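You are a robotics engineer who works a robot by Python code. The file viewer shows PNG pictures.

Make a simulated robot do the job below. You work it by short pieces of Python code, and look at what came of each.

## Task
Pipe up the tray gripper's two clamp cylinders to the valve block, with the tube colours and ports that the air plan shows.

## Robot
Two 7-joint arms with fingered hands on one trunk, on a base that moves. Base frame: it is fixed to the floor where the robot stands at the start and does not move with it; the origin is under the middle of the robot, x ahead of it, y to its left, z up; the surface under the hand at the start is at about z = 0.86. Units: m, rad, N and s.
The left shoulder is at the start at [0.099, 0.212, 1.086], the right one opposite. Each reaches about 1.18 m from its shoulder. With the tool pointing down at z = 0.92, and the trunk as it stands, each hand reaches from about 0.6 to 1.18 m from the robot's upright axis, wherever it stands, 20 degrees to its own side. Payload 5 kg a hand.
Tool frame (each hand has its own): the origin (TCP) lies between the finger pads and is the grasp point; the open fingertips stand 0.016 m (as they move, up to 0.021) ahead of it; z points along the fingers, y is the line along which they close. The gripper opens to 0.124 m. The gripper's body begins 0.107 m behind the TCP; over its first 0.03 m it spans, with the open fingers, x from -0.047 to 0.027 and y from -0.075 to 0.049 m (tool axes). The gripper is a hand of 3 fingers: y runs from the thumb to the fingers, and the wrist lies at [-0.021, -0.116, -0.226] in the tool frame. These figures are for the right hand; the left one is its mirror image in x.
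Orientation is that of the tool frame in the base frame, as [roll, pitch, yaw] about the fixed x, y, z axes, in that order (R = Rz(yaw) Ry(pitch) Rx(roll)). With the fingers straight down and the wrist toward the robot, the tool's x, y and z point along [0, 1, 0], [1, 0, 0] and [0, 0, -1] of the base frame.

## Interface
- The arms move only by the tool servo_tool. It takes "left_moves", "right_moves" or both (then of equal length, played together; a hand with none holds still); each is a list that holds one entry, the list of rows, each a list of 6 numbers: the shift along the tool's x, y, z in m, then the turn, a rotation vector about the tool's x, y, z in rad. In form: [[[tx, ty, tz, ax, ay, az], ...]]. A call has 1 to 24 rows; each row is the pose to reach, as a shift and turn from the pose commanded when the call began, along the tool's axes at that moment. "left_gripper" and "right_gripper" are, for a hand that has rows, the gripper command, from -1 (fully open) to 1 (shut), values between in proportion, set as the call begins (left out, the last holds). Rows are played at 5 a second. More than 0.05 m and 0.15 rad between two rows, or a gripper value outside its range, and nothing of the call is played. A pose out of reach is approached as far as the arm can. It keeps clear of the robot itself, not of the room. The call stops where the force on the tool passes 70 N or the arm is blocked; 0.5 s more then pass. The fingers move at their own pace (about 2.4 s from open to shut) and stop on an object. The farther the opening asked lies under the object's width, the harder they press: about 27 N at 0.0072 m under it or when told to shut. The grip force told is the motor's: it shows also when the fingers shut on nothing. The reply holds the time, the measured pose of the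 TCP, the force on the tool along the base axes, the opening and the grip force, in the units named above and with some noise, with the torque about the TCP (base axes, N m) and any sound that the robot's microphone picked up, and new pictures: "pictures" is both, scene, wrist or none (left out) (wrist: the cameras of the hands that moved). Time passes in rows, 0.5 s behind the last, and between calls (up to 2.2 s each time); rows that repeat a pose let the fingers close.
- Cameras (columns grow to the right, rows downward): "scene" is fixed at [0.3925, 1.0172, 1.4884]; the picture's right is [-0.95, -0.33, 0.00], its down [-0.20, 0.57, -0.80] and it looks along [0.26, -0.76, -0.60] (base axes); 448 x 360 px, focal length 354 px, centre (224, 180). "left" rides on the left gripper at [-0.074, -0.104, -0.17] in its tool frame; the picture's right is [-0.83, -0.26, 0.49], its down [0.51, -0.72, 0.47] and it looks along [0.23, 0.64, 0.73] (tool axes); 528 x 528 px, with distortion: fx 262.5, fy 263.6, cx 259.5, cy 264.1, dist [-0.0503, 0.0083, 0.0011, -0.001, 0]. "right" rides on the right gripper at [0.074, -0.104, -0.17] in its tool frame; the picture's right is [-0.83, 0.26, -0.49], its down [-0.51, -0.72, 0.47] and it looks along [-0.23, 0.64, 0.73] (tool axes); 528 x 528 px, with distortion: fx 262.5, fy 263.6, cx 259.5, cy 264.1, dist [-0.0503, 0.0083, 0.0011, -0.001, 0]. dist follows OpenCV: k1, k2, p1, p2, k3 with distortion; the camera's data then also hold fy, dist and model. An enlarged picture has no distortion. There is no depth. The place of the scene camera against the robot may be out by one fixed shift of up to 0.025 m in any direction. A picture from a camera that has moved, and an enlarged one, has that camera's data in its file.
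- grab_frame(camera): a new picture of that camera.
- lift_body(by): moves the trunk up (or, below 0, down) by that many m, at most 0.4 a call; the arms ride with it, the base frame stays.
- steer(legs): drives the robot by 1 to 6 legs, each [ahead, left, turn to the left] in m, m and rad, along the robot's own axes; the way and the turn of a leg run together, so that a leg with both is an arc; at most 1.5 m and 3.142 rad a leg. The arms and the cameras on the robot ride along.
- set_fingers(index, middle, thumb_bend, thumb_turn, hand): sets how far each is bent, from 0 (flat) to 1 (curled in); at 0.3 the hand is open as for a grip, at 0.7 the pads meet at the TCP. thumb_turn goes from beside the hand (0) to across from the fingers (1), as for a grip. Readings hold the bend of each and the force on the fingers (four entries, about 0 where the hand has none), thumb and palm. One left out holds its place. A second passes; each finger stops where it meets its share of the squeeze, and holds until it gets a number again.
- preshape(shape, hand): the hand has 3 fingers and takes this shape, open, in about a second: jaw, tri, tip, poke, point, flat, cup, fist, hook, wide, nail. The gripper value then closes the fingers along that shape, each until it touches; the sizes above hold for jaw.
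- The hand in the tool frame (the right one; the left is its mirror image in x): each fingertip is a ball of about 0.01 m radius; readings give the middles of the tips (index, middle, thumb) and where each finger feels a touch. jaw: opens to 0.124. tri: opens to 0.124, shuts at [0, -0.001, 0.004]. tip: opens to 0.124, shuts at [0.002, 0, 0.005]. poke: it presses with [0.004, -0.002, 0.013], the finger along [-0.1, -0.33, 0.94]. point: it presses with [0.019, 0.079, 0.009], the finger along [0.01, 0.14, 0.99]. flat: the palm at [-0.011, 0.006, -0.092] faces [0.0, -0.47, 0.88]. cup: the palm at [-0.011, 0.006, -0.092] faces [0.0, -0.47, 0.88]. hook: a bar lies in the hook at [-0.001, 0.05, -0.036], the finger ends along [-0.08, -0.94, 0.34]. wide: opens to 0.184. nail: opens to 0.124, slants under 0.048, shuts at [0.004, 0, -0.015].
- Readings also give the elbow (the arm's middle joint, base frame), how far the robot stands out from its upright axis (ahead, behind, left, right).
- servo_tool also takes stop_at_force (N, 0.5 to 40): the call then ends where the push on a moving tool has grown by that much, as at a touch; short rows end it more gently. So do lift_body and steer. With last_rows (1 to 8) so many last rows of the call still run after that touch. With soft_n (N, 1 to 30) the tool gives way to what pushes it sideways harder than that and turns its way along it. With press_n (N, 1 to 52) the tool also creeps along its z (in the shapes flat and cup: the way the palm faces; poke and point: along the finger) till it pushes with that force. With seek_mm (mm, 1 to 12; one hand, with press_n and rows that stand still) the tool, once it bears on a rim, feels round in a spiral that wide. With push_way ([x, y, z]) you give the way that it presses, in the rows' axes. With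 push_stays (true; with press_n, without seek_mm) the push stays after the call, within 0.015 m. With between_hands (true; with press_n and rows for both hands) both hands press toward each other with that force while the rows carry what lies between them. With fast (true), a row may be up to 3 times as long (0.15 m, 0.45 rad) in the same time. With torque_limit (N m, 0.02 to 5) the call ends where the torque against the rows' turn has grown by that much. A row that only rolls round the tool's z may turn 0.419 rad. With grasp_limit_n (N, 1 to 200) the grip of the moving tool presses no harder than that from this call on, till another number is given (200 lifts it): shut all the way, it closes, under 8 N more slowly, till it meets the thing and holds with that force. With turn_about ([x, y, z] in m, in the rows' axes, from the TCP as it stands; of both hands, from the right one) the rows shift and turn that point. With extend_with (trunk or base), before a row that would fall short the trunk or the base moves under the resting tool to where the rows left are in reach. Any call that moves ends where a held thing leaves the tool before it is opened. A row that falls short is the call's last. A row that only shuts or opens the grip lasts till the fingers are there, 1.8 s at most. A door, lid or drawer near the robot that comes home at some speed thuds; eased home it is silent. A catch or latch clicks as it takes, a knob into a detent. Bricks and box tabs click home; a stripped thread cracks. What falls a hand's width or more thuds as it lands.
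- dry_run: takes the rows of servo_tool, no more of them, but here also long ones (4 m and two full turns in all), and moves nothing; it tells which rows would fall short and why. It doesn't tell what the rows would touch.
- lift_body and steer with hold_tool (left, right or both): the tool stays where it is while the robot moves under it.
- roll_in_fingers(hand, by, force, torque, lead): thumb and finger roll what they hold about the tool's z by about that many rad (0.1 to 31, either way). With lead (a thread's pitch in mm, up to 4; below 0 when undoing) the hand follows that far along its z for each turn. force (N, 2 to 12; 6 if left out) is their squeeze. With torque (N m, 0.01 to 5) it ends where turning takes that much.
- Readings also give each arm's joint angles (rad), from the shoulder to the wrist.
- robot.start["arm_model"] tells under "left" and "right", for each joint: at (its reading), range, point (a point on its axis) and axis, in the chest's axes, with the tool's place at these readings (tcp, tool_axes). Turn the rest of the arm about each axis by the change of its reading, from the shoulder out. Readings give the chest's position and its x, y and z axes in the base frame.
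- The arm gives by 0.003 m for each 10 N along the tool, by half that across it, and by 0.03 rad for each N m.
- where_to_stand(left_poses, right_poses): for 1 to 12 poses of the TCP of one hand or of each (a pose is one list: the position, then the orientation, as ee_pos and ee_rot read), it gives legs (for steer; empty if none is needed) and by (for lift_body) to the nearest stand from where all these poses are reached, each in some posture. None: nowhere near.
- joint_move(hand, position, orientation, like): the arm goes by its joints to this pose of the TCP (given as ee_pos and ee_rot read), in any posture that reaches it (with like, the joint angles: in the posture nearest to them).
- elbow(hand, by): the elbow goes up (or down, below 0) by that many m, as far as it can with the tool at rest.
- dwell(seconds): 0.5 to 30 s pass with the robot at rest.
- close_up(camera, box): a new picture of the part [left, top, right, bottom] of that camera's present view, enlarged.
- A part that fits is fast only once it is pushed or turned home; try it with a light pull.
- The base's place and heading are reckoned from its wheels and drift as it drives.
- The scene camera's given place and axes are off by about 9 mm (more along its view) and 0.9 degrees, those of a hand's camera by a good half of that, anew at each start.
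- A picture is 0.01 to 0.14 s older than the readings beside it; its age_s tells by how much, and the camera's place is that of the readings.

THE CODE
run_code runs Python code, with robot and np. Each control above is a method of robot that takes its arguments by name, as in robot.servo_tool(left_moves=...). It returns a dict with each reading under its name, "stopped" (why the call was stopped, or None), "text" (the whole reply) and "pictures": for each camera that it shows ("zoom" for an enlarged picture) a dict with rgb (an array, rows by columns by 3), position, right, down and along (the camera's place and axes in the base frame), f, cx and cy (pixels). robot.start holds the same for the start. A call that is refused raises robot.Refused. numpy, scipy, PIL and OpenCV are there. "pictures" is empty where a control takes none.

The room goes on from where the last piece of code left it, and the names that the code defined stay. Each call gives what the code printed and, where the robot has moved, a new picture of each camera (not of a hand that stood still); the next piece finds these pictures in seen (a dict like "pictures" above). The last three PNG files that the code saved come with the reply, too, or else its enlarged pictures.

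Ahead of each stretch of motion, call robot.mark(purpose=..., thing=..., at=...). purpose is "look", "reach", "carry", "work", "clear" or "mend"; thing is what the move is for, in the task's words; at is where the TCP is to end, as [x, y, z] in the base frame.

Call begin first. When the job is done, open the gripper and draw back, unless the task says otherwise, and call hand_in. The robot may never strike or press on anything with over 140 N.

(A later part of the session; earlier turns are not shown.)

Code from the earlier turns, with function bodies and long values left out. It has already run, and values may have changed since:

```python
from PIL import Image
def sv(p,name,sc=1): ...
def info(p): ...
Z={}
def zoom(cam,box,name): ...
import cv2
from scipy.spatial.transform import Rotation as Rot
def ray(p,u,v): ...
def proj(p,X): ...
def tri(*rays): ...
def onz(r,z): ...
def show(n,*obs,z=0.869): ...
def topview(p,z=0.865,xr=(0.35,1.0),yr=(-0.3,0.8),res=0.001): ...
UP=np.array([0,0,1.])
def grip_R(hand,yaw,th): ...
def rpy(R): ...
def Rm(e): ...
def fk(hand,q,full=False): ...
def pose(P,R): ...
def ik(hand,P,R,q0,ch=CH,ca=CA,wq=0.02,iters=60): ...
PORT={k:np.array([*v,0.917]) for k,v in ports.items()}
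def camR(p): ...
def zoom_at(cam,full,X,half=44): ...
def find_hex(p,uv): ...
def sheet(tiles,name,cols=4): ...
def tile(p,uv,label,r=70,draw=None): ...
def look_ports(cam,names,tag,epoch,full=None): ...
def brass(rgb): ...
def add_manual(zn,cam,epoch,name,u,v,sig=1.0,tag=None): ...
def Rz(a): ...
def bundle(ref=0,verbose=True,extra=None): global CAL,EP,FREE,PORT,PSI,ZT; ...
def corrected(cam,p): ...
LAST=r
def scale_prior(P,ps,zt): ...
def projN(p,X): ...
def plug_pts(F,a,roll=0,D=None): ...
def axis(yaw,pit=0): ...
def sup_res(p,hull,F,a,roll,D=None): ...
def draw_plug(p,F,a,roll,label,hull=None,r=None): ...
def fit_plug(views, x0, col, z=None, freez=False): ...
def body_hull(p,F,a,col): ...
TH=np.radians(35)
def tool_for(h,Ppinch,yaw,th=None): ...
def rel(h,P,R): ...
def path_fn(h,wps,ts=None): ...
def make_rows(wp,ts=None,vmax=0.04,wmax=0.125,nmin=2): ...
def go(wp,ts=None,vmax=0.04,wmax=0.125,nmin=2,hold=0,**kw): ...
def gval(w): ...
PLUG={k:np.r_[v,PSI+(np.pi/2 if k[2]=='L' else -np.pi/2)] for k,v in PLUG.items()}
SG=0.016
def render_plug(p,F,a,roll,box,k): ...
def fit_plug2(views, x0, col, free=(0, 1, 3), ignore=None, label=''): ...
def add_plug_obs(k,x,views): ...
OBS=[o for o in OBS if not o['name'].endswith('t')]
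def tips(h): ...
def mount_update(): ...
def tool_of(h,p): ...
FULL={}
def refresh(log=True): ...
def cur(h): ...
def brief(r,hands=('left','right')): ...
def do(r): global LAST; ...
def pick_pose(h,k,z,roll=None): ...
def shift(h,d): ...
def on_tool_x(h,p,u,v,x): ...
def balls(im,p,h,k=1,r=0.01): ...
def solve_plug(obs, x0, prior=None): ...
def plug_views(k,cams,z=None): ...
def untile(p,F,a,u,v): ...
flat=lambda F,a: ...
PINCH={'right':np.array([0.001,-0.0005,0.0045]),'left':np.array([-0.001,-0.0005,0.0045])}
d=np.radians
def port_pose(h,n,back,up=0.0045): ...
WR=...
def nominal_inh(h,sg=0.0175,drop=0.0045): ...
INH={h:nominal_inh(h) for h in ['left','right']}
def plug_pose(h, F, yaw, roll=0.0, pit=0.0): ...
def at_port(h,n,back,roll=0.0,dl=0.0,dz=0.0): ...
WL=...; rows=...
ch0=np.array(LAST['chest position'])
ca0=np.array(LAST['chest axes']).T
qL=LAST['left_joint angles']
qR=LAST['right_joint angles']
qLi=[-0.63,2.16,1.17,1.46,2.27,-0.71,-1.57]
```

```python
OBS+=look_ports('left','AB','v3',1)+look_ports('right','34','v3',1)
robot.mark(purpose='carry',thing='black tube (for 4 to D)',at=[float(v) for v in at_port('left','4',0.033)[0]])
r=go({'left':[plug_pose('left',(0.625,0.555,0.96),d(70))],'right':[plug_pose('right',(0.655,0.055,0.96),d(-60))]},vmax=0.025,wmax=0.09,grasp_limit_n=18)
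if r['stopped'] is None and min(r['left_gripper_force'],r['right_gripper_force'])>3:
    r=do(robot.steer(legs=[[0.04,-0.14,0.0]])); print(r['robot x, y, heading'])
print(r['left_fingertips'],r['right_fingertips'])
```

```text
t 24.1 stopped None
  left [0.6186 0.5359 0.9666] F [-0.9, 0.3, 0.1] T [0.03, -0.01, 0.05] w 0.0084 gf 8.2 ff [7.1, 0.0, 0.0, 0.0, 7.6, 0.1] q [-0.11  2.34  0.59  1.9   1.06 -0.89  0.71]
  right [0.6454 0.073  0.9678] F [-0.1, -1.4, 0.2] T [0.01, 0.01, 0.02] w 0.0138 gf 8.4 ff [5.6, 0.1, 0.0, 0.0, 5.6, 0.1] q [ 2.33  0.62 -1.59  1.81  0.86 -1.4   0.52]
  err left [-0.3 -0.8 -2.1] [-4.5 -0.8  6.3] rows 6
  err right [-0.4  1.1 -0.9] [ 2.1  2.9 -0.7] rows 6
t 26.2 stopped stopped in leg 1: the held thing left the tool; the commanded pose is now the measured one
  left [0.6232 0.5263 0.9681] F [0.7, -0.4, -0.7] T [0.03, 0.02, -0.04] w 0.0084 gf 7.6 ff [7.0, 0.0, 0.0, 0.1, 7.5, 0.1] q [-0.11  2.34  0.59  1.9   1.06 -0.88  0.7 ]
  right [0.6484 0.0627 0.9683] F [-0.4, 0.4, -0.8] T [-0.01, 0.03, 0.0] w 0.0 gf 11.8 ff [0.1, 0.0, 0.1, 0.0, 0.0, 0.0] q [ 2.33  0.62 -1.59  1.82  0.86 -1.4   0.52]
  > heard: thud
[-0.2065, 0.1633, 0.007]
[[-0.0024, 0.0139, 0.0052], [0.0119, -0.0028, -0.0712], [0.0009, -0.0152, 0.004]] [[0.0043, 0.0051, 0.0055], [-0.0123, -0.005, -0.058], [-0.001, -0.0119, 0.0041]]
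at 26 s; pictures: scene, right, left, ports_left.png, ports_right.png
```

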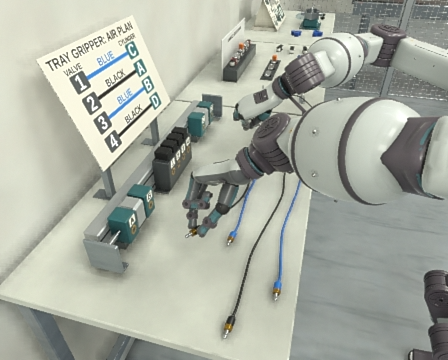

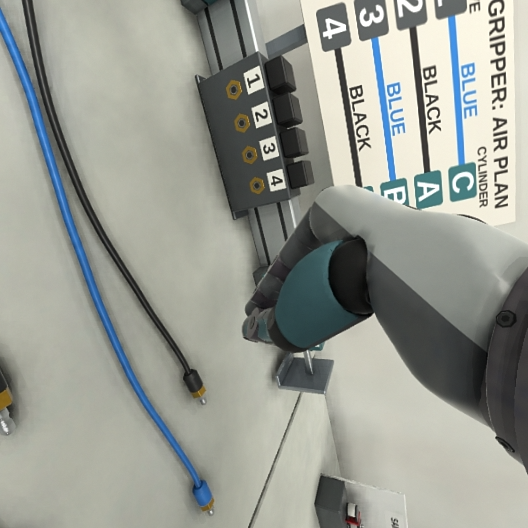

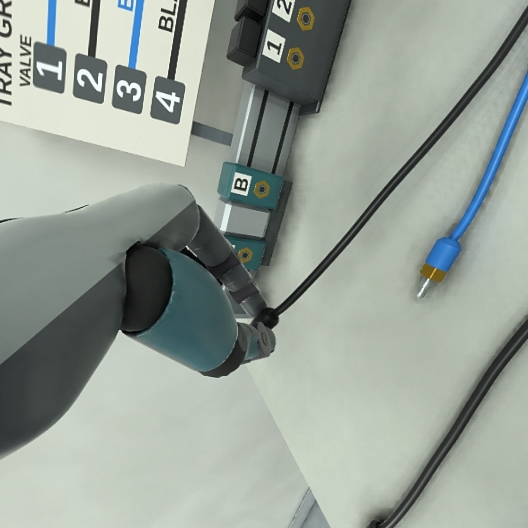

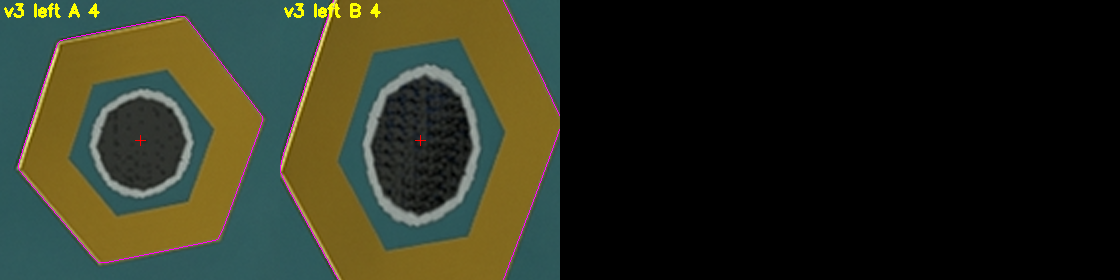

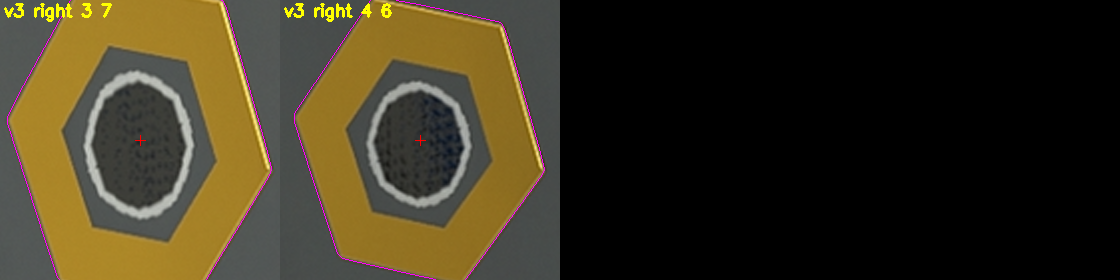

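```python
new=look_ports('left','B12','v4',2)+look_ports('right','1234','v4',2); OBS+=new
bundle(ref=1)
X=onz(ray(corrected('right',FULL['right']),198,391),ZT); X2=onz(ray(corrected('right',FULL['right']),190,372),ZT); print(X,X2)
PLUG['K1R']=np.r_[X[:2],np.arctan2(*(X-X2)[1::-1])]; print(PLUG['K1R'])
vs=plug_views('K1R',['right'])
x,c,t=fit_plug2(vs,[*PLUG['K1R'],0,ZT,0],'K',free=(0,1,2,3)); print(x,np.degrees(x[2])); sheet(t,'fit.png',1)
Image.fromarray(topview(corrected('right',FULL['right']))).save('top_right.png')
```

```text
left [-0.0007 -0.0031  0.0059 -0.0052 -0.0009  0.005 ]
right [ 0.0012  0.0001 -0.0075  0.0049  0.0027 -0.0045]
scene [ 0.001  -0.005  -0.0046 -0.0008 -0.0062 -0.006 ]
psi 3.7635113807298155 line [ 0.8011  0.2377  0.914   0.0657  0.2995  0.2096  0.0399 -0.0002  0.0001
  0.0004  0.0001  0.8672] sd [0.0014 0.001  0.0011 0.0029 0.0004 0.0003 0.0001 0.0002 0.0002 0.0002
 0.0001 0.0013]
ep {1: array([0., 0., 0.]), 0: array([-0.0055,  0.0036, -0.0044]), 2: array([ 0.0001,  0.0012, -0.0015])}
A [0.7812 0.5369 0.914 ]
B [0.7871 0.447  0.914 ]
1 [0.7971 0.2974 0.914 ]
2 [0.7998 0.2576 0.914 ]
3 [0.8024 0.2178 0.914 ]
4 [0.805 0.178 0.914]
C [0.8146 0.0287 0.914 ]
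D [ 0.8205 -0.0608  0.914 ]
rms 0.1846994315494126 worst [('v1', 'left', 'B', array([ 0.7, -0.2])), ('v1', 'scene', 'K2Rr', array([-0.4, -0.2])), ('v2', 'right', '3', array([-0.1,  0.4])), ('v4', 'right', '1', array([-0.2, -0.4]))]
view errors {('v0', 'left'): array([-0.1,  0.1,  0. , -0.3,  0.5,  0. ]), ('v0', 'right'): array([ 0.1, -0.1,  0.1, -0.1, -1. , -0.5]), ('v1', 'left'): array([ 0. , -0.1, -0.1, -0. ,  1. ,  0.3]), ('v1', 'right'): array([-0.1,  0. , -0.1,  0.5,  1.2,  0.4]), ('v2', 'left'): array([ 0.2,  0.1,  0. ,  0.7, -0.4, -0.3]), ('v2', 'right'): array([-0.1,  0. , -0.3, -0.4,  1.4,  0.1]), ('v3', 'left'): array([ 0. , -0.1, -0.3, -0.3,  1.2, -0.3]), ('v3', 'right'): array([ 0. ,  0. ,  0.1, -0.1, -0.7,  0.1]), ('v4', 'left'): array([ 0. , -0. ,  0.3, -0.3, -1.6, -0.4]), ('v4', 'right'): array([-0. ,  0. ,  0.2,  0.3, -0.9,  0.4])}
[ 0.6498 -0.0267  0.8672] [ 0.6472 -0.0009  0.8672]
[ 0.6498 -0.0267 -1.4709]
[ 0.6504 -0.0282 -1.362   0.0122  0.8672  0.    ] -78.03796354889445
at 31 s; pictures: ports_right.png, fit.png, top_right.png
```

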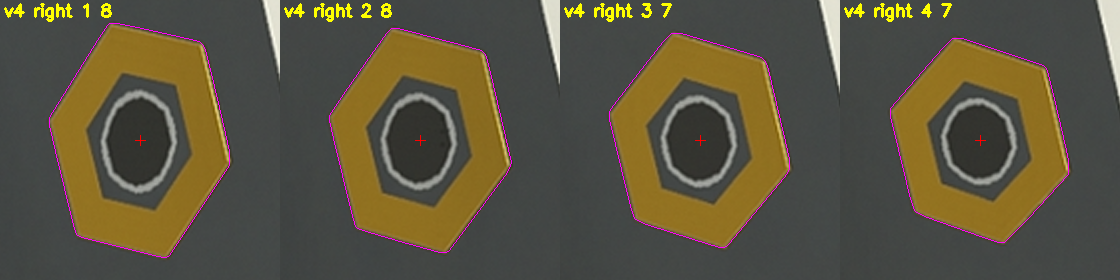

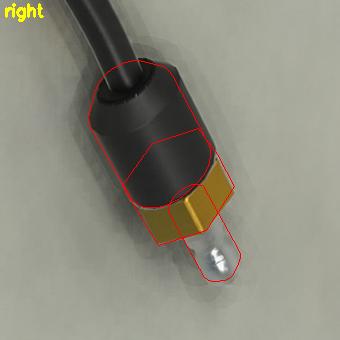

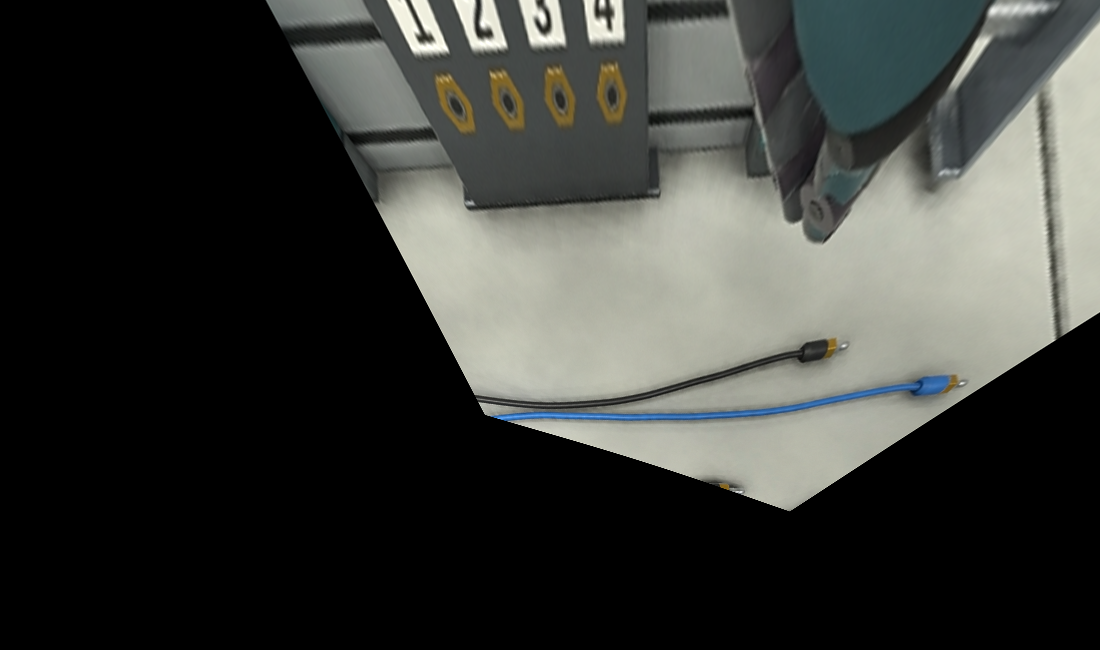

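```python
PLUG['K1R']=np.array([0.6504,-0.0284,d(-79.5)])
def rebase(e):
    # make epoch e the reference frame
    bundle(ref=e,verbose=False)
rebase(2); print(PORT['4'],PORT['D'],np.degrees(PSI))
PINCH_N={'right':np.array([0.003,0,-0.014]),'left':np.array([-0.003,0,-0.014])}
def pickN(h,k,z,th,sg=0.016,roll=0.0):
    x,y,a=PLUG[k]; R=Rot.from_rotvec(axis(a)*roll*(-1 if h=='left' else 1)).as_matrix()@grip_R(h,a,th); return np.r_[x,y,z]-axis(a)*sg-R@PINCH_N[h],R
robot.mark(purpose='mend',thing='black tube, right plug',at=[float(v) for v in pickN('right','K1R',0.871,d(38))[0]])
r=do(robot.preshape(shape='nail',hand='right')); print(r['right_fingertips'],r['right_bend'])
r=go({'right':[pickN('right','K1R',0.912,d(38))]},vmax=0.012,wmax=0.05,nmin=9,right_gripper=gval(0.028))
print(r['right_fingertips'],r['right_bend'],tips('right'))
full=robot.grab_frame(camera='scene')['pictures']['scene']
p=zoom_at('scene',corrected('scene',full),tips('right')[[0,2]].mean(0),half=25); sv(p,'a.png',2); Z['a']=p
p=zoom('right',[190,240,330,380],'c')
```

```text
[0.8046 0.1779 0.914 ] [ 0.8204 -0.0608  0.9141] 3.8303772246835157
t 31.9 stopped None
  left [0.6213 0.5263 0.9672] F [0.0, -0.3, -0.2] T [-0.02, 0.01, 0.0] w 0.0087 gf 8.0 ff [7.4, 0.1, 0.0, 0.1, 7.3, 0.1] q [-0.11  2.34  0.59  1.9   1.06 -0.88  0.7 ]
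  right [0.6486 0.0626 0.9681] F [-0.6, 0.3, 0.6] T [-0.01, 0.01, -0.05] w 0.1127 gf 0.1 ff [0.1, 0.1, 0.0, 0.1, 0.1, 0.0] q [ 2.33  0.62 -1.59  1.82  0.86 -1.4   0.52]
[[-0.0007, 0.0652, 0.0053], [-0.013, -0.0037, -0.0569], [0.0001, -0.0683, 0.0029]] [0.32, 0.93, 0.33, 0.98]
t 35.6 stopped None
  left [0.6214 0.5262 0.9672] F [-0.2, 0.1, -0.9] T [0.0, -0.01, 0.0] w 0.0087 gf 7.9 ff [7.5, 0.1, 0.0, 0.0, 7.5, 0.1] q [-0.1   2.34  0.59  1.9   1.06 -0.89  0.7 ]
  right [ 0.6498 -0.0246  0.9026] F [0.6, -0.2, -0.3] T [0.01, 0.01, -0.02] w 0.0281 gf 0.0 ff [0.0, 0.0, 0.1, 0.0, 0.0, 0.0] q [ 2.27  0.66 -1.66  1.79  0.73 -1.58  0.74]
  err right [ 0.3 -1.1 -0.2] [-2.6 -1.3  4.1] rows 12
[[0.004, 0.0235, -0.0142], [-0.013, -0.0037, -0.0569], [0.0026, -0.0254, -0.0153]] [0.71, 0.93, 0.5, 1.0] [[ 0.6706 -0.0085  0.9113]
 [ 0.6414 -0.0008  0.9554]
 [ 0.6226 -0.018   0.913 ]]
at 36 s; pictures: scene, right, a.png, c.png
```

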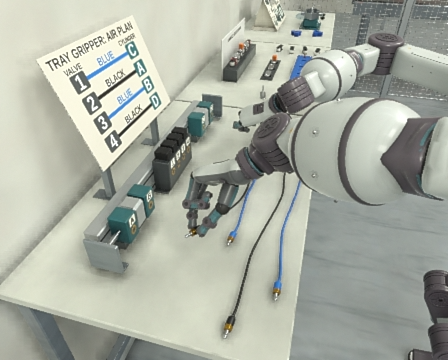

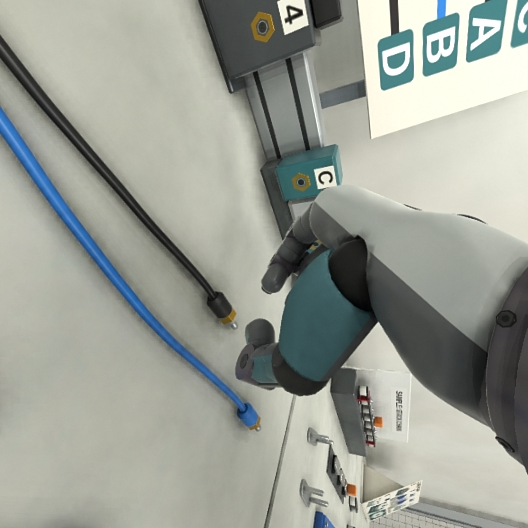

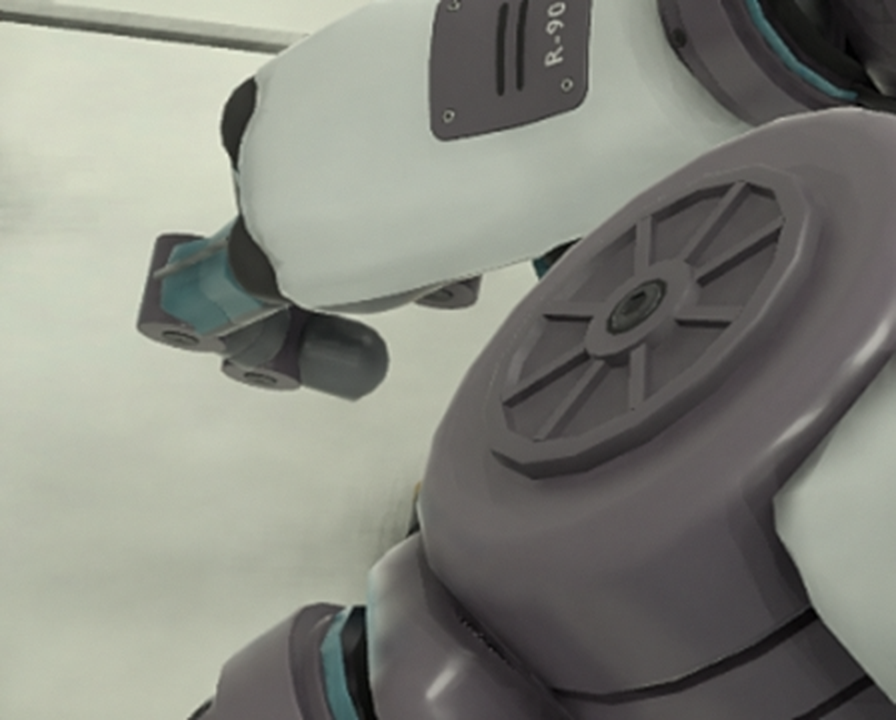

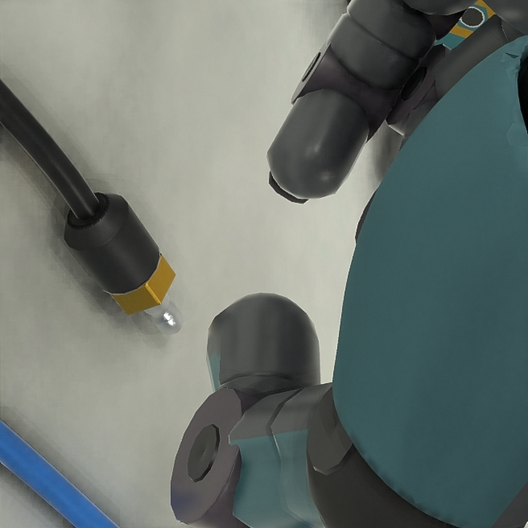

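```python
vs=plug_views('K1R',['right'])
x,c,t=fit_plug2(vs,[*PLUG['K1R'],0,ZT,0],'K',free=(0,1,2,3)); print(x,np.degrees(x[2])); sheet(t,'fit.png',1)
PLUG['K1R']=np.r_[x[:2],0.5*(x[2]+PLUG['K1R'][2])]
PINCH_N={'right':np.array([0.0033,-0.001,-0.0145]),'left':np.array([-0.0033,-0.001,-0.0145])}
THN=d(42)
r=go({'right':[pickN('right','K1R',0.880,THN,0.015)]},vmax=0.01,right_gripper=gval(0.024))
r=go({'right':[pickN('right','K1R',0.866,THN,0.015)]},vmax=0.002,stop_at_force=3)
print(r['right_fingertips'],r['right_bend'],tips('right'))
p=zoom('right',[190,240,330,380],'c')
```

```text
[ 0.6512 -0.0269 -1.3345  0.0647  0.8673  0.    ] -76.46090974033446
t 36.7 stopped None
  left [0.6214 0.5262 0.9672] F [-0.2, 0.1, -0.8] T [0.02, -0.05, 0.03] w 0.0087 gf 8.2 ff [7.4, 0.1, 0.1, 0.0, 7.5, 0.0] q [-0.1   2.34  0.59  1.9   1.06 -0.89  0.7 ]
  right [ 0.6536 -0.0243  0.8702] F [-0.8, 0.6, 0.3] T [-0.04, 0.0, 0.0] w 0.0229 gf 0.1 ff [0.0, 0.1, 0.0, 0.0, 0.1, 0.0] q [ 2.24  0.64 -1.71  1.79  0.65 -1.58  0.74]
  err right [ 2.  -0.5 -1.2] [3.3 1.7 1. ] rows 4
t 38.7 stopped stopped in row 7 (right hand): the force on the tool changed by as much as was asked; the commanded pose now lies on the row's line, as far along as the tool got
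  left [0.6213 0.5263 0.9671] F [0.2, 0.1, -1.0] T [0.05, -0.01, 0.03] w 0.0087 gf 8.3 ff [7.3, 0.0, 0.0, 0.0, 7.5, 0.0] q [-0.1   2.34  0.59  1.9   1.06 -0.89  0.7 ]
  right [ 0.6498 -0.0237  0.8635] F [0.1, 0.2, 0.5] T [-0.03, 0.01, 0.0] w 0.0249 gf 0.1 ff [0.2, 0.0, 0.0, 0.0, 0.1, 0.0] q [ 2.24  0.64 -1.72  1.79  0.65 -1.57  0.76]
  err right [-1.8  0.2  6.1] [4.7 1.6 0.4] rows 9
[[0.0051, 0.022, -0.0153], [-0.013, -0.0037, -0.0569], [0.0023, -0.0228, -0.016]] [0.72, 0.93, 0.5, 1.0] [[ 0.6684 -0.0054  0.8716]
 [ 0.6403  0.0031  0.9147]
 [ 0.6249 -0.0164  0.874 ]]
at 39 s; pictures: scene, right, fit.png, c.png
```

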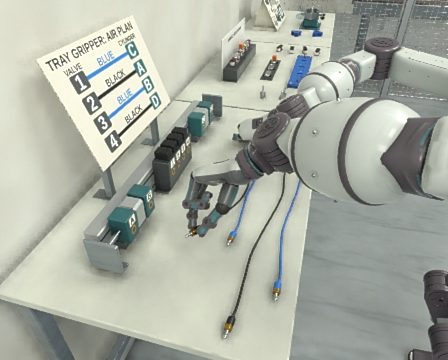

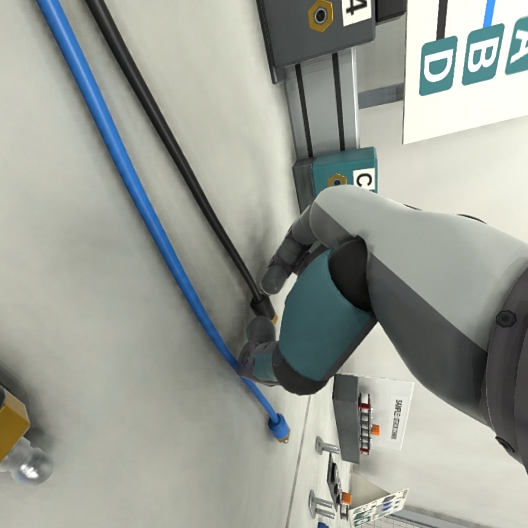

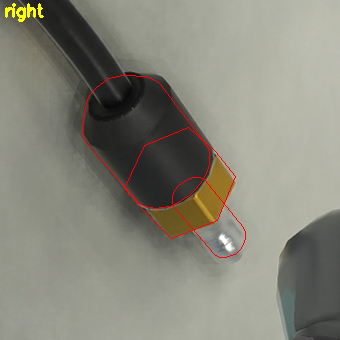

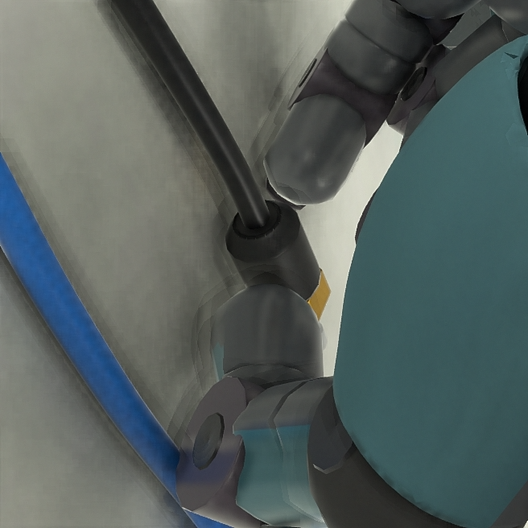

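```python
r=go({'right':[pickN('right','K1R',0.8712,THN,0.015,d(2.0))]},hold=1)
print(r['right_fingertips'],tips('right'))
r=go({'right':[shift('right',[0,0,0])]},hold=2,right_gripper=1.0,grasp_limit_n=12)
print(r['right_fingertips'],tips('right'))
p=zoom('right',[215,265,303,353],'b')
r=go({'right':[shift('right',[0,0.003,0.02])]},vmax=0.007)
print(r['right_fingertips'],tips('right'))
p=zoom('right',[215,265,303,353],'c')
```

```text
t 40.0 stopped None
  left [0.6211 0.5263 0.9675] F [-0.1, 0.0, 0.4] T [0.04, -0.02, 0.0] w 0.0087 gf 8.1 ff [7.3, 0.0, 0.0, 0.0, 7.4, 0.0] q [-0.1   2.34  0.59  1.9   1.06 -0.89  0.7 ]
  right [ 0.6527 -0.0239  0.8636] F [-0.8, 0.0, 1.3] T [0.03, 0.02, -0.02] w 0.0253 gf 0.0 ff [0.9, 0.0, 0.0, 0.0, 1.1, 0.1] q [ 2.23  0.64 -1.73  1.79  0.62 -1.57  0.78]
  err right [ 0.8 -0.1  1. ] [-0.7  2.3 -8.7] rows 3
[[0.0051, 0.022, -0.0153], [-0.013, -0.0037, -0.0569], [0.0018, -0.0229, -0.0168]] [[ 0.6712 -0.0058  0.8723]
 [ 0.6418  0.0028  0.9145]
 [ 0.6274 -0.0163  0.8742]]
t 41.3 stopped None
  left [0.6212 0.5262 0.9673] F [0.5, 0.1, -0.4] T [0.0, 0.03, 0.01] w 0.0073 gf 8.0 ff [6.7, 0.0, 0.0, 0.1, 6.7, 0.1] q [-0.1   2.34  0.59  1.9   1.06 -0.89  0.7 ]
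  right [ 0.6531 -0.0237  0.864 ] F [0.3, 0.0, 3.0] T [0.05, -0.02, -0.04] w 0.0118 gf 12.1 ff [9.9, 0.1, 0.0, 0.1, 7.0, 0.0] q [ 2.23  0.64 -1.73  1.79  0.61 -1.57  0.78]
  err right [0.4 0.3 0.3] [ 1.3 -1.5 -0.1] rows 4
[[0.0053, 0.0139, -0.0145], [-0.0135, -0.005, -0.0595], [0.0032, -0.0173, -0.0172]] [[ 0.6638 -0.0076  0.8717]
 [ 0.6405  0.0041  0.917 ]
 [ 0.633  -0.0136  0.874 ]]
t 42.5 stopped None
  left [0.6213 0.5263 0.9672] F [0.4, -1.5, -0.6] T [0.04, -0.01, 0.03] w 0.0073 gf 8.0 ff [6.7, 0.1, 0.1, 0.0, 6.4, 0.0] q [-0.1   2.34  0.59  1.9   1.06 -0.89  0.7 ]
  right [ 0.6541 -0.0201  0.881 ] F [0.0, 0.4, -0.2] T [-0.01, 0.01, 0.02] w 0.0104 gf 5.1 ff [3.8, 0.0, 0.0, 0.0, 3.6, 0.0] q [ 2.25  0.63 -1.71  1.79  0.64 -1.59  0.76]
  err right [ 1.   0.6 -3. ] [-1.1  1.7  0.3] rows 4
[[0.0059, 0.0135, -0.0137], [-0.0134, -0.0033, -0.0696], [0.0032, -0.0173, -0.0172]] [[ 0.6644 -0.0042  0.8876]
 [ 0.6416  0.0147  0.9415]
 [ 0.6341 -0.01    0.891 ]]
at 43 s; pictures: scene, right, b.png, c.png
```

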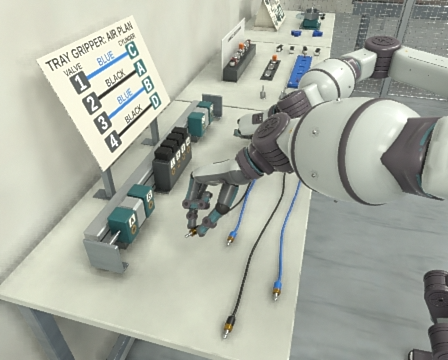

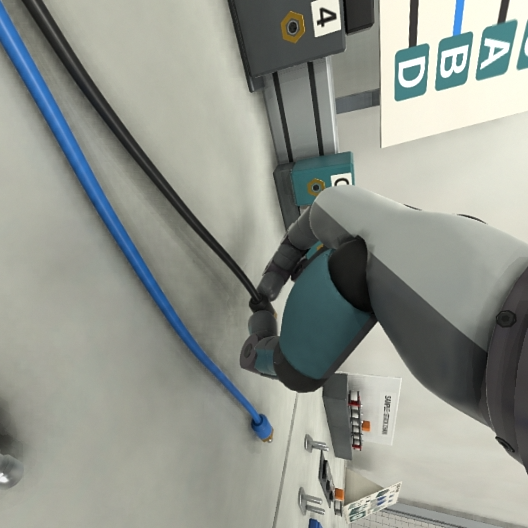

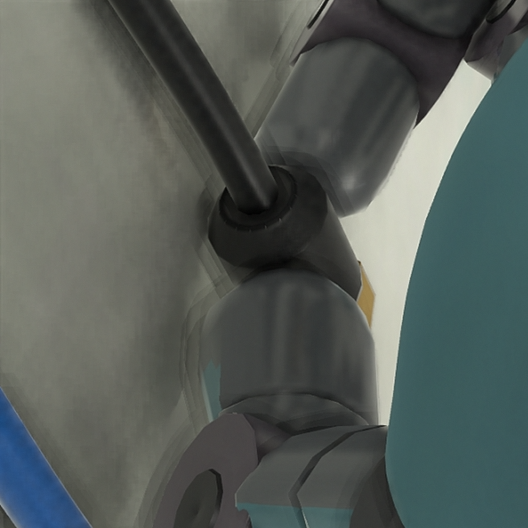

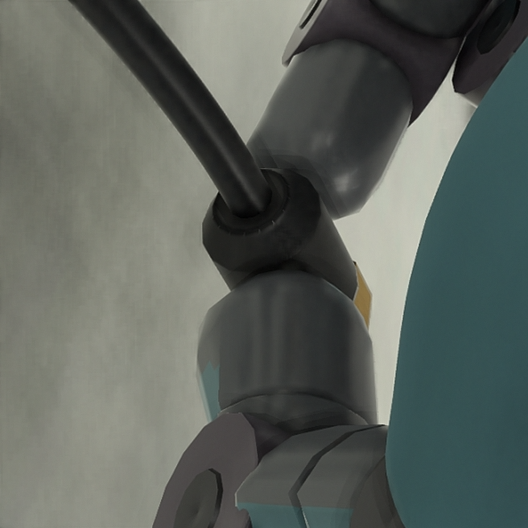

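```python
print(LAST['left_fingertips'],tips('left'),LAST['left_bend'],LAST['right_bend'])
full=robot.grab_frame(camera='scene')['pictures']['scene']
ps=zoom_at('scene',corrected('scene',full),tips('left')[[0,2]].mean(0),half=20); sv(ps,'a.png',2)
pl=zoom('left',[225,280,313,368],'b')
```

```text
[[-0.0018, 0.0145, 0.0063], [0.0119, -0.0028, -0.0712], [0.0008, -0.0139, 0.0036]] [[0.6357 0.5233 0.961 ]
 [0.6081 0.4982 1.0324]
 [0.6092 0.5337 0.9647]] [0.65, 1.0, 0.68, 1.0] [0.74, 1.0, 0.5, 1.0]
at 43 s; pictures: a.png, b.png
```

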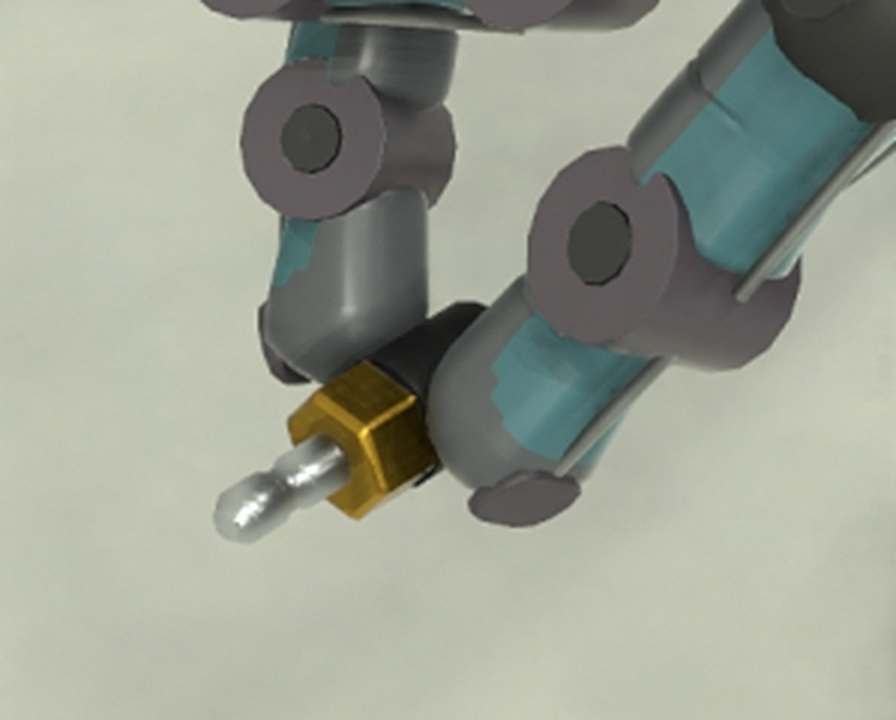

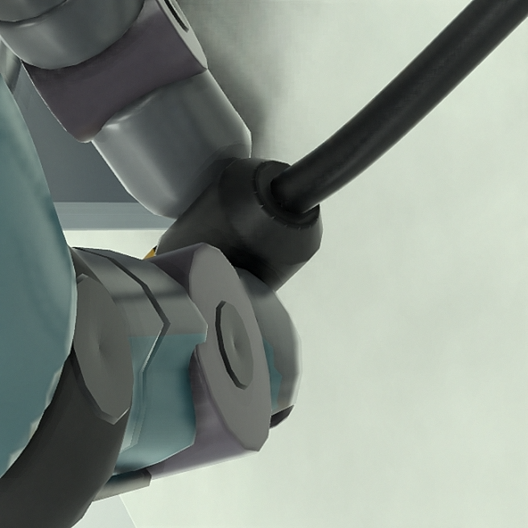

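```python
p=zoom('right',[215,215,345,385],'c'); pc=corrected('right',p)
im=np.asarray(p['rgb']).astype(np.uint8).copy(); balls(im,pc,'right'); Image.fromarray(cv2.resize(im,None,fx=1.6,fy=1.6,interpolation=cv2.INTER_CUBIC)).save('c.png')
full=robot.grab_frame(camera='scene')['pictures']['scene']
ps=zoom_at('scene',corrected('scene',full),tips('right')[[0,2]].mean(0),half=20); sv(ps,'a.png',2)
```

```text
at 43 s; pictures: c.png, a.png
```

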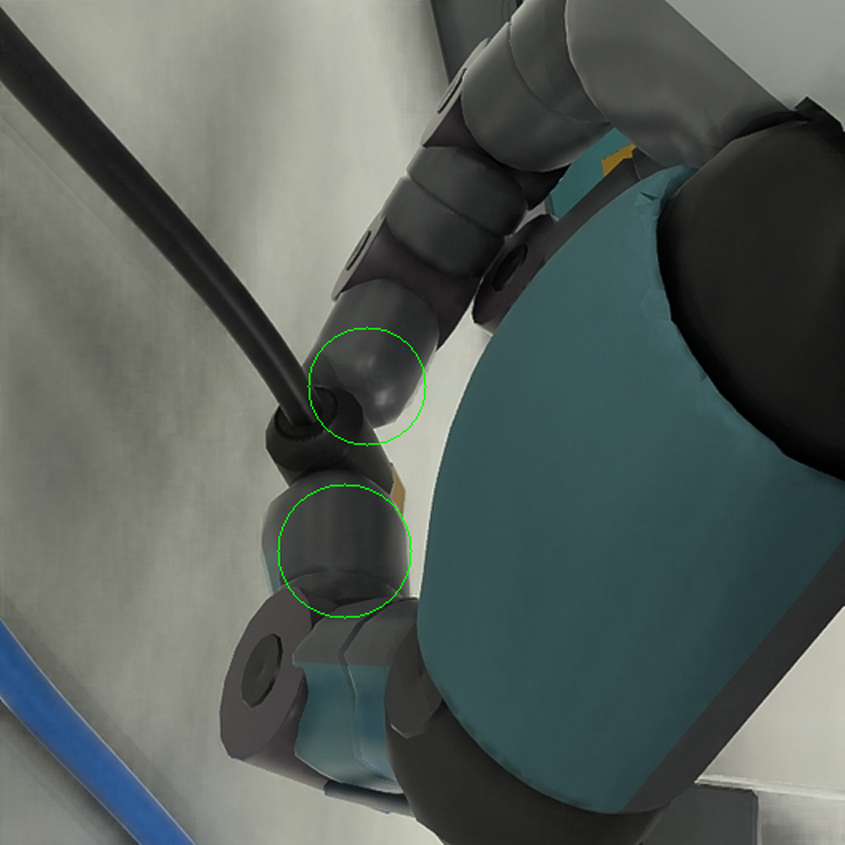

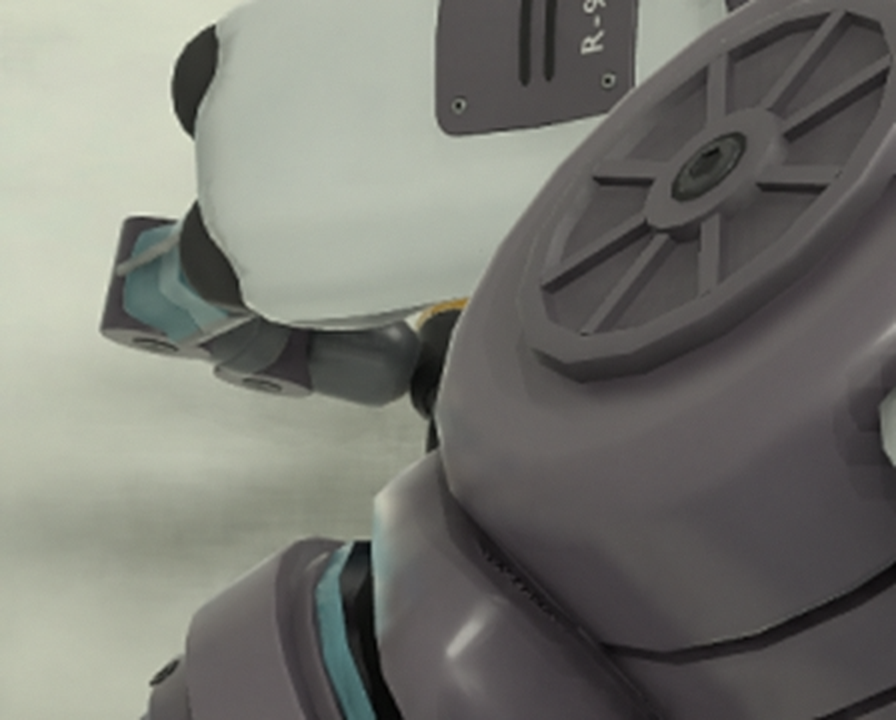

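```python
for n,u,v,x in [('th IP',262,670,0.016),('idx DIP',358,249,0.016),('idx PIP',451,92,0.019),('mid PIP inner',510,268,-0.007)]:
    print(n,on_tool_x('right',pc,u/1.6,v/1.6,x))
psc=corrected('scene',ps)
for n,a_,b_ in [('idx DIP',(358,249),(262,384)),('idx PIP',(451,92),(155,345))]:
    X,e=tri(ray(pc,a_[0]/1.6,a_[1]/1.6),ray(psc,b_[0]/2,b_[1]/2)); P,R=cur('right'); print(n,R.T@(X-P),e)
P,R=cur('right')
for x_ in (0.010,0.013,0.016,0.019): 
    X=on_tool_x('right',pc,308/1.6,412/1.6,x_); print('rear',X,P+R@X)
```

```text
th IP [ 0.016  -0.0459 -0.0319]
idx DIP [ 0.016   0.0364 -0.0159]
idx PIP [ 0.019   0.0531 -0.0426]
mid PIP inner [-0.007   0.0402 -0.0283]
idx DIP [ 0.0162  0.0338 -0.0191] [0.0009176383565519863, 0.0009176383565517545]
idx PIP [ 0.0182  0.053  -0.0429] [0.0008264344373156424, 0.0008264344373159016]
rear [ 0.01    0.0115 -0.0018] [ 0.6638 -0.0093  0.876 ]
rear [ 0.013   0.0059 -0.01  ] [ 0.6566 -0.0029  0.8799]
rear [ 0.016   0.0002 -0.0182] [0.6494 0.0035 0.8838]
rear [ 0.019  -0.0054 -0.0263] [0.6422 0.0099 0.8876]
at 43 s; pictures: none, as the robot has not moved
```

```python
robot.mark(purpose='mend',thing='black tube, left plug',at=[0.615,0.546,0.878])
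P,R=cur('right'); c0=P+R@PINCH_N['right']; Rn=Rz(d(-7))@R
wr=(c0-Rn@PINCH_N['right'],Rn)
INH['left']=nominal_inh('left',0.0175,0.0058)
r=go({'left':[plug_pose('left',(0.617,0.556,0.895),d(88)),plug_pose('left',(0.615,0.562,0.8685),d(92.5))],'right':[wr,wr]},ts=[0.7,1.0],vmax=0.014,wmax=0.06)
print(r['left_fingertips'],tips('left'),r['right_fingertips'])
```

```text
t 45.0 stopped None
  left [0.6157 0.5429 0.8796] F [-0.3, -0.2, 0.2] T [-0.03, 0.01, 0.01] w 0.0084 gf 8.2 ff [7.0, 0.1, 0.0, 0.0, 6.6, 0.0] q [-0.35  2.38  0.71  1.84  0.97 -1.21  1.05]
  right [ 0.6522 -0.0224  0.883 ] F [-0.3, -0.7, -0.6] T [-0.03, -0.01, 0.01] w 0.0104 gf 5.4 ff [3.8, 0.0, 0.0, 0.1, 3.7, 0.0] q [ 2.25  0.59 -1.71  1.75  0.65 -1.68  0.83]
  err left [-0.7  0.1  1. ] [-0.9  1.2  0.8] rows 10
  err right [-0.5 -1.9  2.1] [-6.6 -1.8  4.8] rows 10
[[-0.0029, 0.0147, 0.0046], [0.0119, -0.0028, -0.0712], [0.0006, -0.0144, 0.0032]] [[0.6303 0.5438 0.8741]
 [0.6143 0.5118 0.9447]
 [0.6012 0.5446 0.8773]] [[0.0059, 0.0135, -0.0137], [-0.0134, -0.0033, -0.0696], [0.0032, -0.0173, -0.0172]]
at 45 s; pictures: scene, right, left
```

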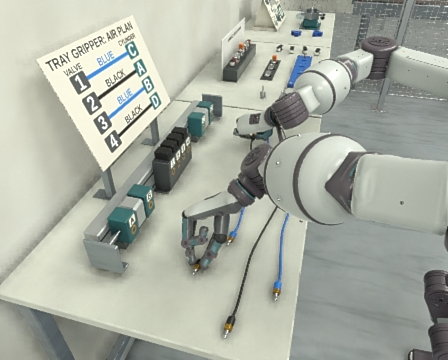

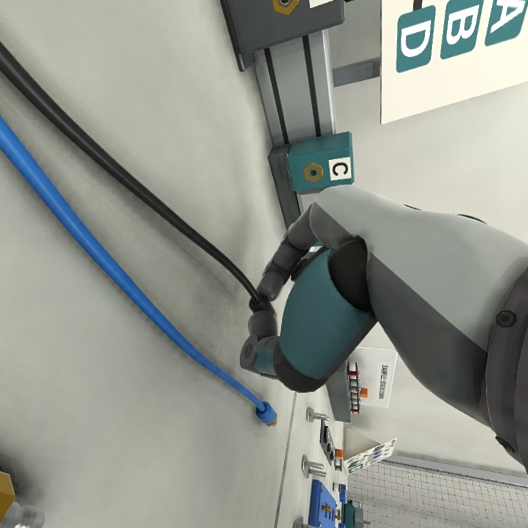

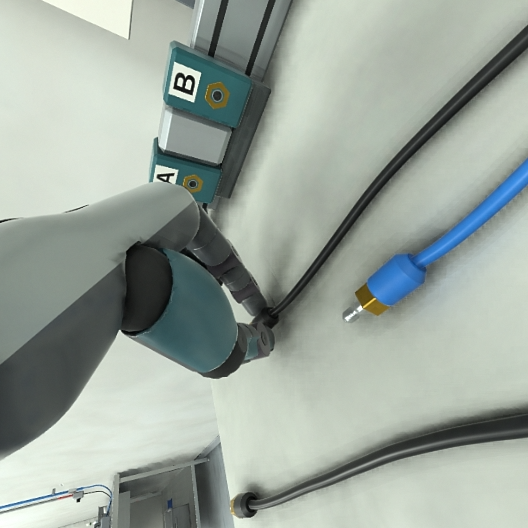

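```python
PLUG['K1L']=np.array([0.615,0.562,d(92.5)])
r=go({'left':[shift('left',[0,0,-0.0015]),shift('left',[0,-0.002,0.0]),shift('left',[0,-0.004,0.024])],'right':[shift('right',[0,0,0])]*3},ts=[0.25,0.45,1.0],nmin=5,vmax=0.012,left_gripper=gval(0.03),grasp_limit_n=22)
print(r['right_fingertips'])
r=do(robot.preshape(shape='nail',hand='left'))
r=go({'left':[pickN('left','K1L',0.902,THN,0.015,d(1))]},nmin=7,left_gripper=gval(0.025))
print(r['left_fingertips'],tips('left'),r['right_fingertips'])
vs=plug_views('K1L',['left','scene'])
x,c,t=fit_plug2(vs,[*PLUG['K1L'],0,ZT,0],'K',free=(0,1,2,3)); print(x,np.degrees(x[2])); sheet(t,'fit.png',2)
p=zoom('right',[215,265,303,353],'c')
```

```text
t 46.5 stopped None
  left [0.6176 0.538  0.9021] F [-0.2, -0.7, -0.3] T [0.01, 0.0, 0.02] w 0.0287 gf 0.0 ff [0.0, 0.0, 0.1, 0.1, 0.0, 0.0] q [-0.32  2.39  0.72  1.83  1.01 -1.22  1.02]
  right [ 0.6522 -0.0226  0.8829] F [0.4, 0.2, 0.0] T [-0.06, 0.01, 0.01] w 0.0094 gf 9.8 ff [8.9, 0.1, 0.0, 0.1, 9.0, 0.0] q [ 2.25  0.59 -1.71  1.75  0.65 -1.68  0.83]
  err left [ 1.9 -0.9 -1.5] [ 0.2 -1.2 -1.4] rows 5
  err right [-0.  -0.2 -0.1] [ 0.1  0.1 -0.1] rows 5
[[0.0059, 0.0135, -0.0137], [-0.0136, -0.0025, -0.0709], [0.0036, -0.0175, -0.0161]]
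t 47.4 stopped None
  left [0.6177 0.5379 0.902 ] F [-0.7, -0.3, 0.7] T [0.0, -0.01, -0.02] w 0.1239 gf 0.1 ff [0.1, 0.0, 0.0, 0.1, 0.0, 0.0] q [-0.32  2.39  0.72  1.83  1.01 -1.22  1.02]
  right [ 0.6522 -0.0226  0.8829] F [-0.4, 1.1, 0.0] T [-0.01, 0.0, -0.02] w 0.0094 gf 9.8 ff [8.9, 0.0, 0.0, 0.1, 8.8, 0.1] q [ 2.25  0.59 -1.71  1.75  0.65 -1.68  0.83]
t 49.3 stopped None
  left [0.6154 0.5599 0.8949] F [0.4, -0.4, -0.3] T [0.01, 0.01, -0.03] w 0.0318 gf 0.0 ff [0.0, 0.1, 0.1, 0.1, 0.0, 0.0] q [-0.37  2.38  0.74  1.85  0.89 -1.31  1.02]
  right [ 0.6523 -0.0226  0.8829] F [-0.4, 0.4, 0.7] T [0.0, 0.0, -0.01] w 0.0094 gf 9.5 ff [9.0, 0.0, 0.0, 0.0, 8.9, 0.0] q [ 2.25  0.59 -1.71  1.75  0.65 -1.68  0.83]
  err left [-0.8  0.7  1.4] [-3.1 -1.3 -1.4] rows 7
[[-0.0047, 0.0244, -0.0138], [0.0122, -0.0035, -0.0575], [-0.003, -0.0252, -0.0168]] [[0.6402 0.5483 0.9025]
 [0.6122 0.5305 0.9458]
 [0.5906 0.5454 0.9049]] [[0.0059, 0.0135, -0.0137], [-0.0136, -0.0025, -0.0709], [0.0036, -0.0175, -0.0161]]
[0.6196 0.5627 1.4555 0.0341 0.8673 0.    ] 83.39213262352601
at 49 s; pictures: scene, left, fit.png, c.png
```

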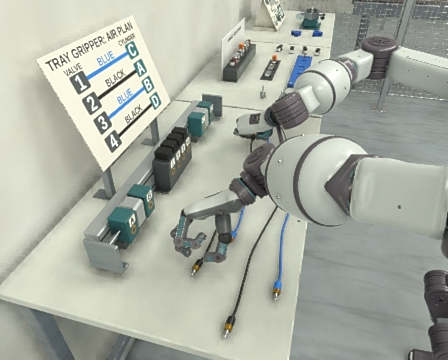

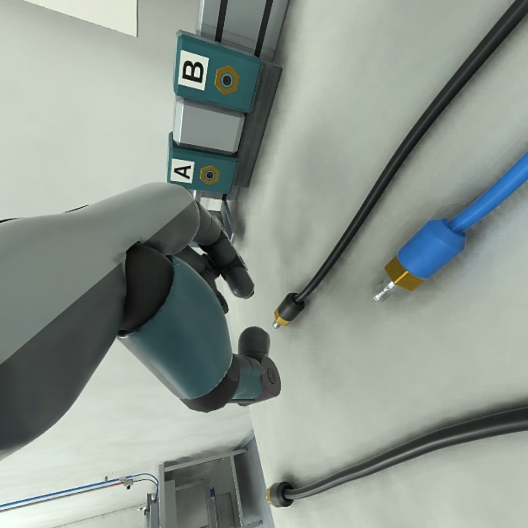

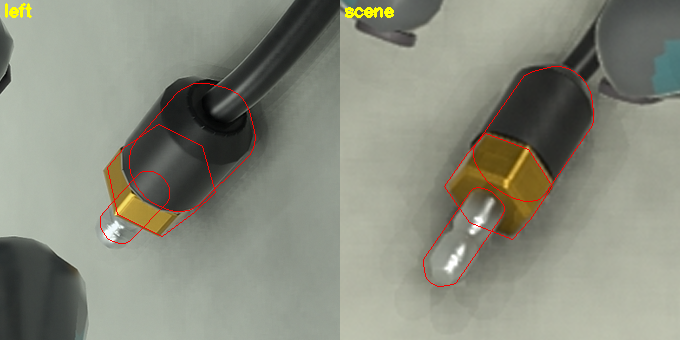

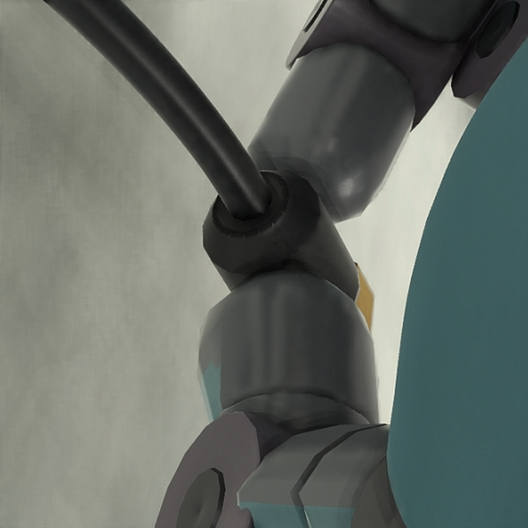

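```python
PLUG['K1L']=np.array([0.6196,0.5627,d(84.2)])
r=go({'left':[pickN('left','K1L',0.888,THN,0.015,d(1)),pickN('left','K1L',0.870,THN,0.015,d(1))]},vmax=0.005,stop_at_force=3)
print(r['left_fingertips'],tips('left'))
def pinch_err(h,k):
    T=tips(h)[[0,2]]; x,y,a=PLUG[k]; D=T-np.r_[x,y,ZT]; print('  pinch',h,'s',np.round(D@axis(a)*1000,1),'lat',np.round(D@axis(a+np.pi/2)*1000,1),'up',np.round(D[:,2]*1000,1))
pinch_err('left','K1L')
p=zoom('scene',[168,245,228,293],'a')
```

```text
t 52.4 stopped None
  left [0.6217 0.5599 0.8626] F [-1.0, 0.6, 1.8] T [-0.03, 0.0, 0.01] w 0.026 gf 0.2 ff [0.1, 0.0, 0.0, 0.1, 1.0, 0.0] q [-0.4   2.34  0.71  1.87  0.78 -1.2   0.98]
  right [ 0.6521 -0.0226  0.883 ] F [-0.1, -0.2, -0.3] T [0.02, 0.02, 0.0] w 0.0094 gf 10.1 ff [9.0, 0.0, 0.0, 0.1, 8.9, 0.1] q [ 2.25  0.59 -1.71  1.75  0.65 -1.68  0.83]
  err left [1.3 0.2 1.2] [ 1.7 -0.8  3.2] rows 14
[[-0.0052, 0.0231, -0.0148], [0.0133, -0.003, -0.0568], [-0.0029, -0.0228, -0.0164]] [[0.6432 0.544  0.8706]
 [0.6151 0.5322 0.9136]
 [0.5976 0.5491 0.8725]]
  pinch left s [-16.2 -15.8] lat [-25.4  20.5] up [3.3 5.2]
at 52 s; pictures: scene, left, a.png
```

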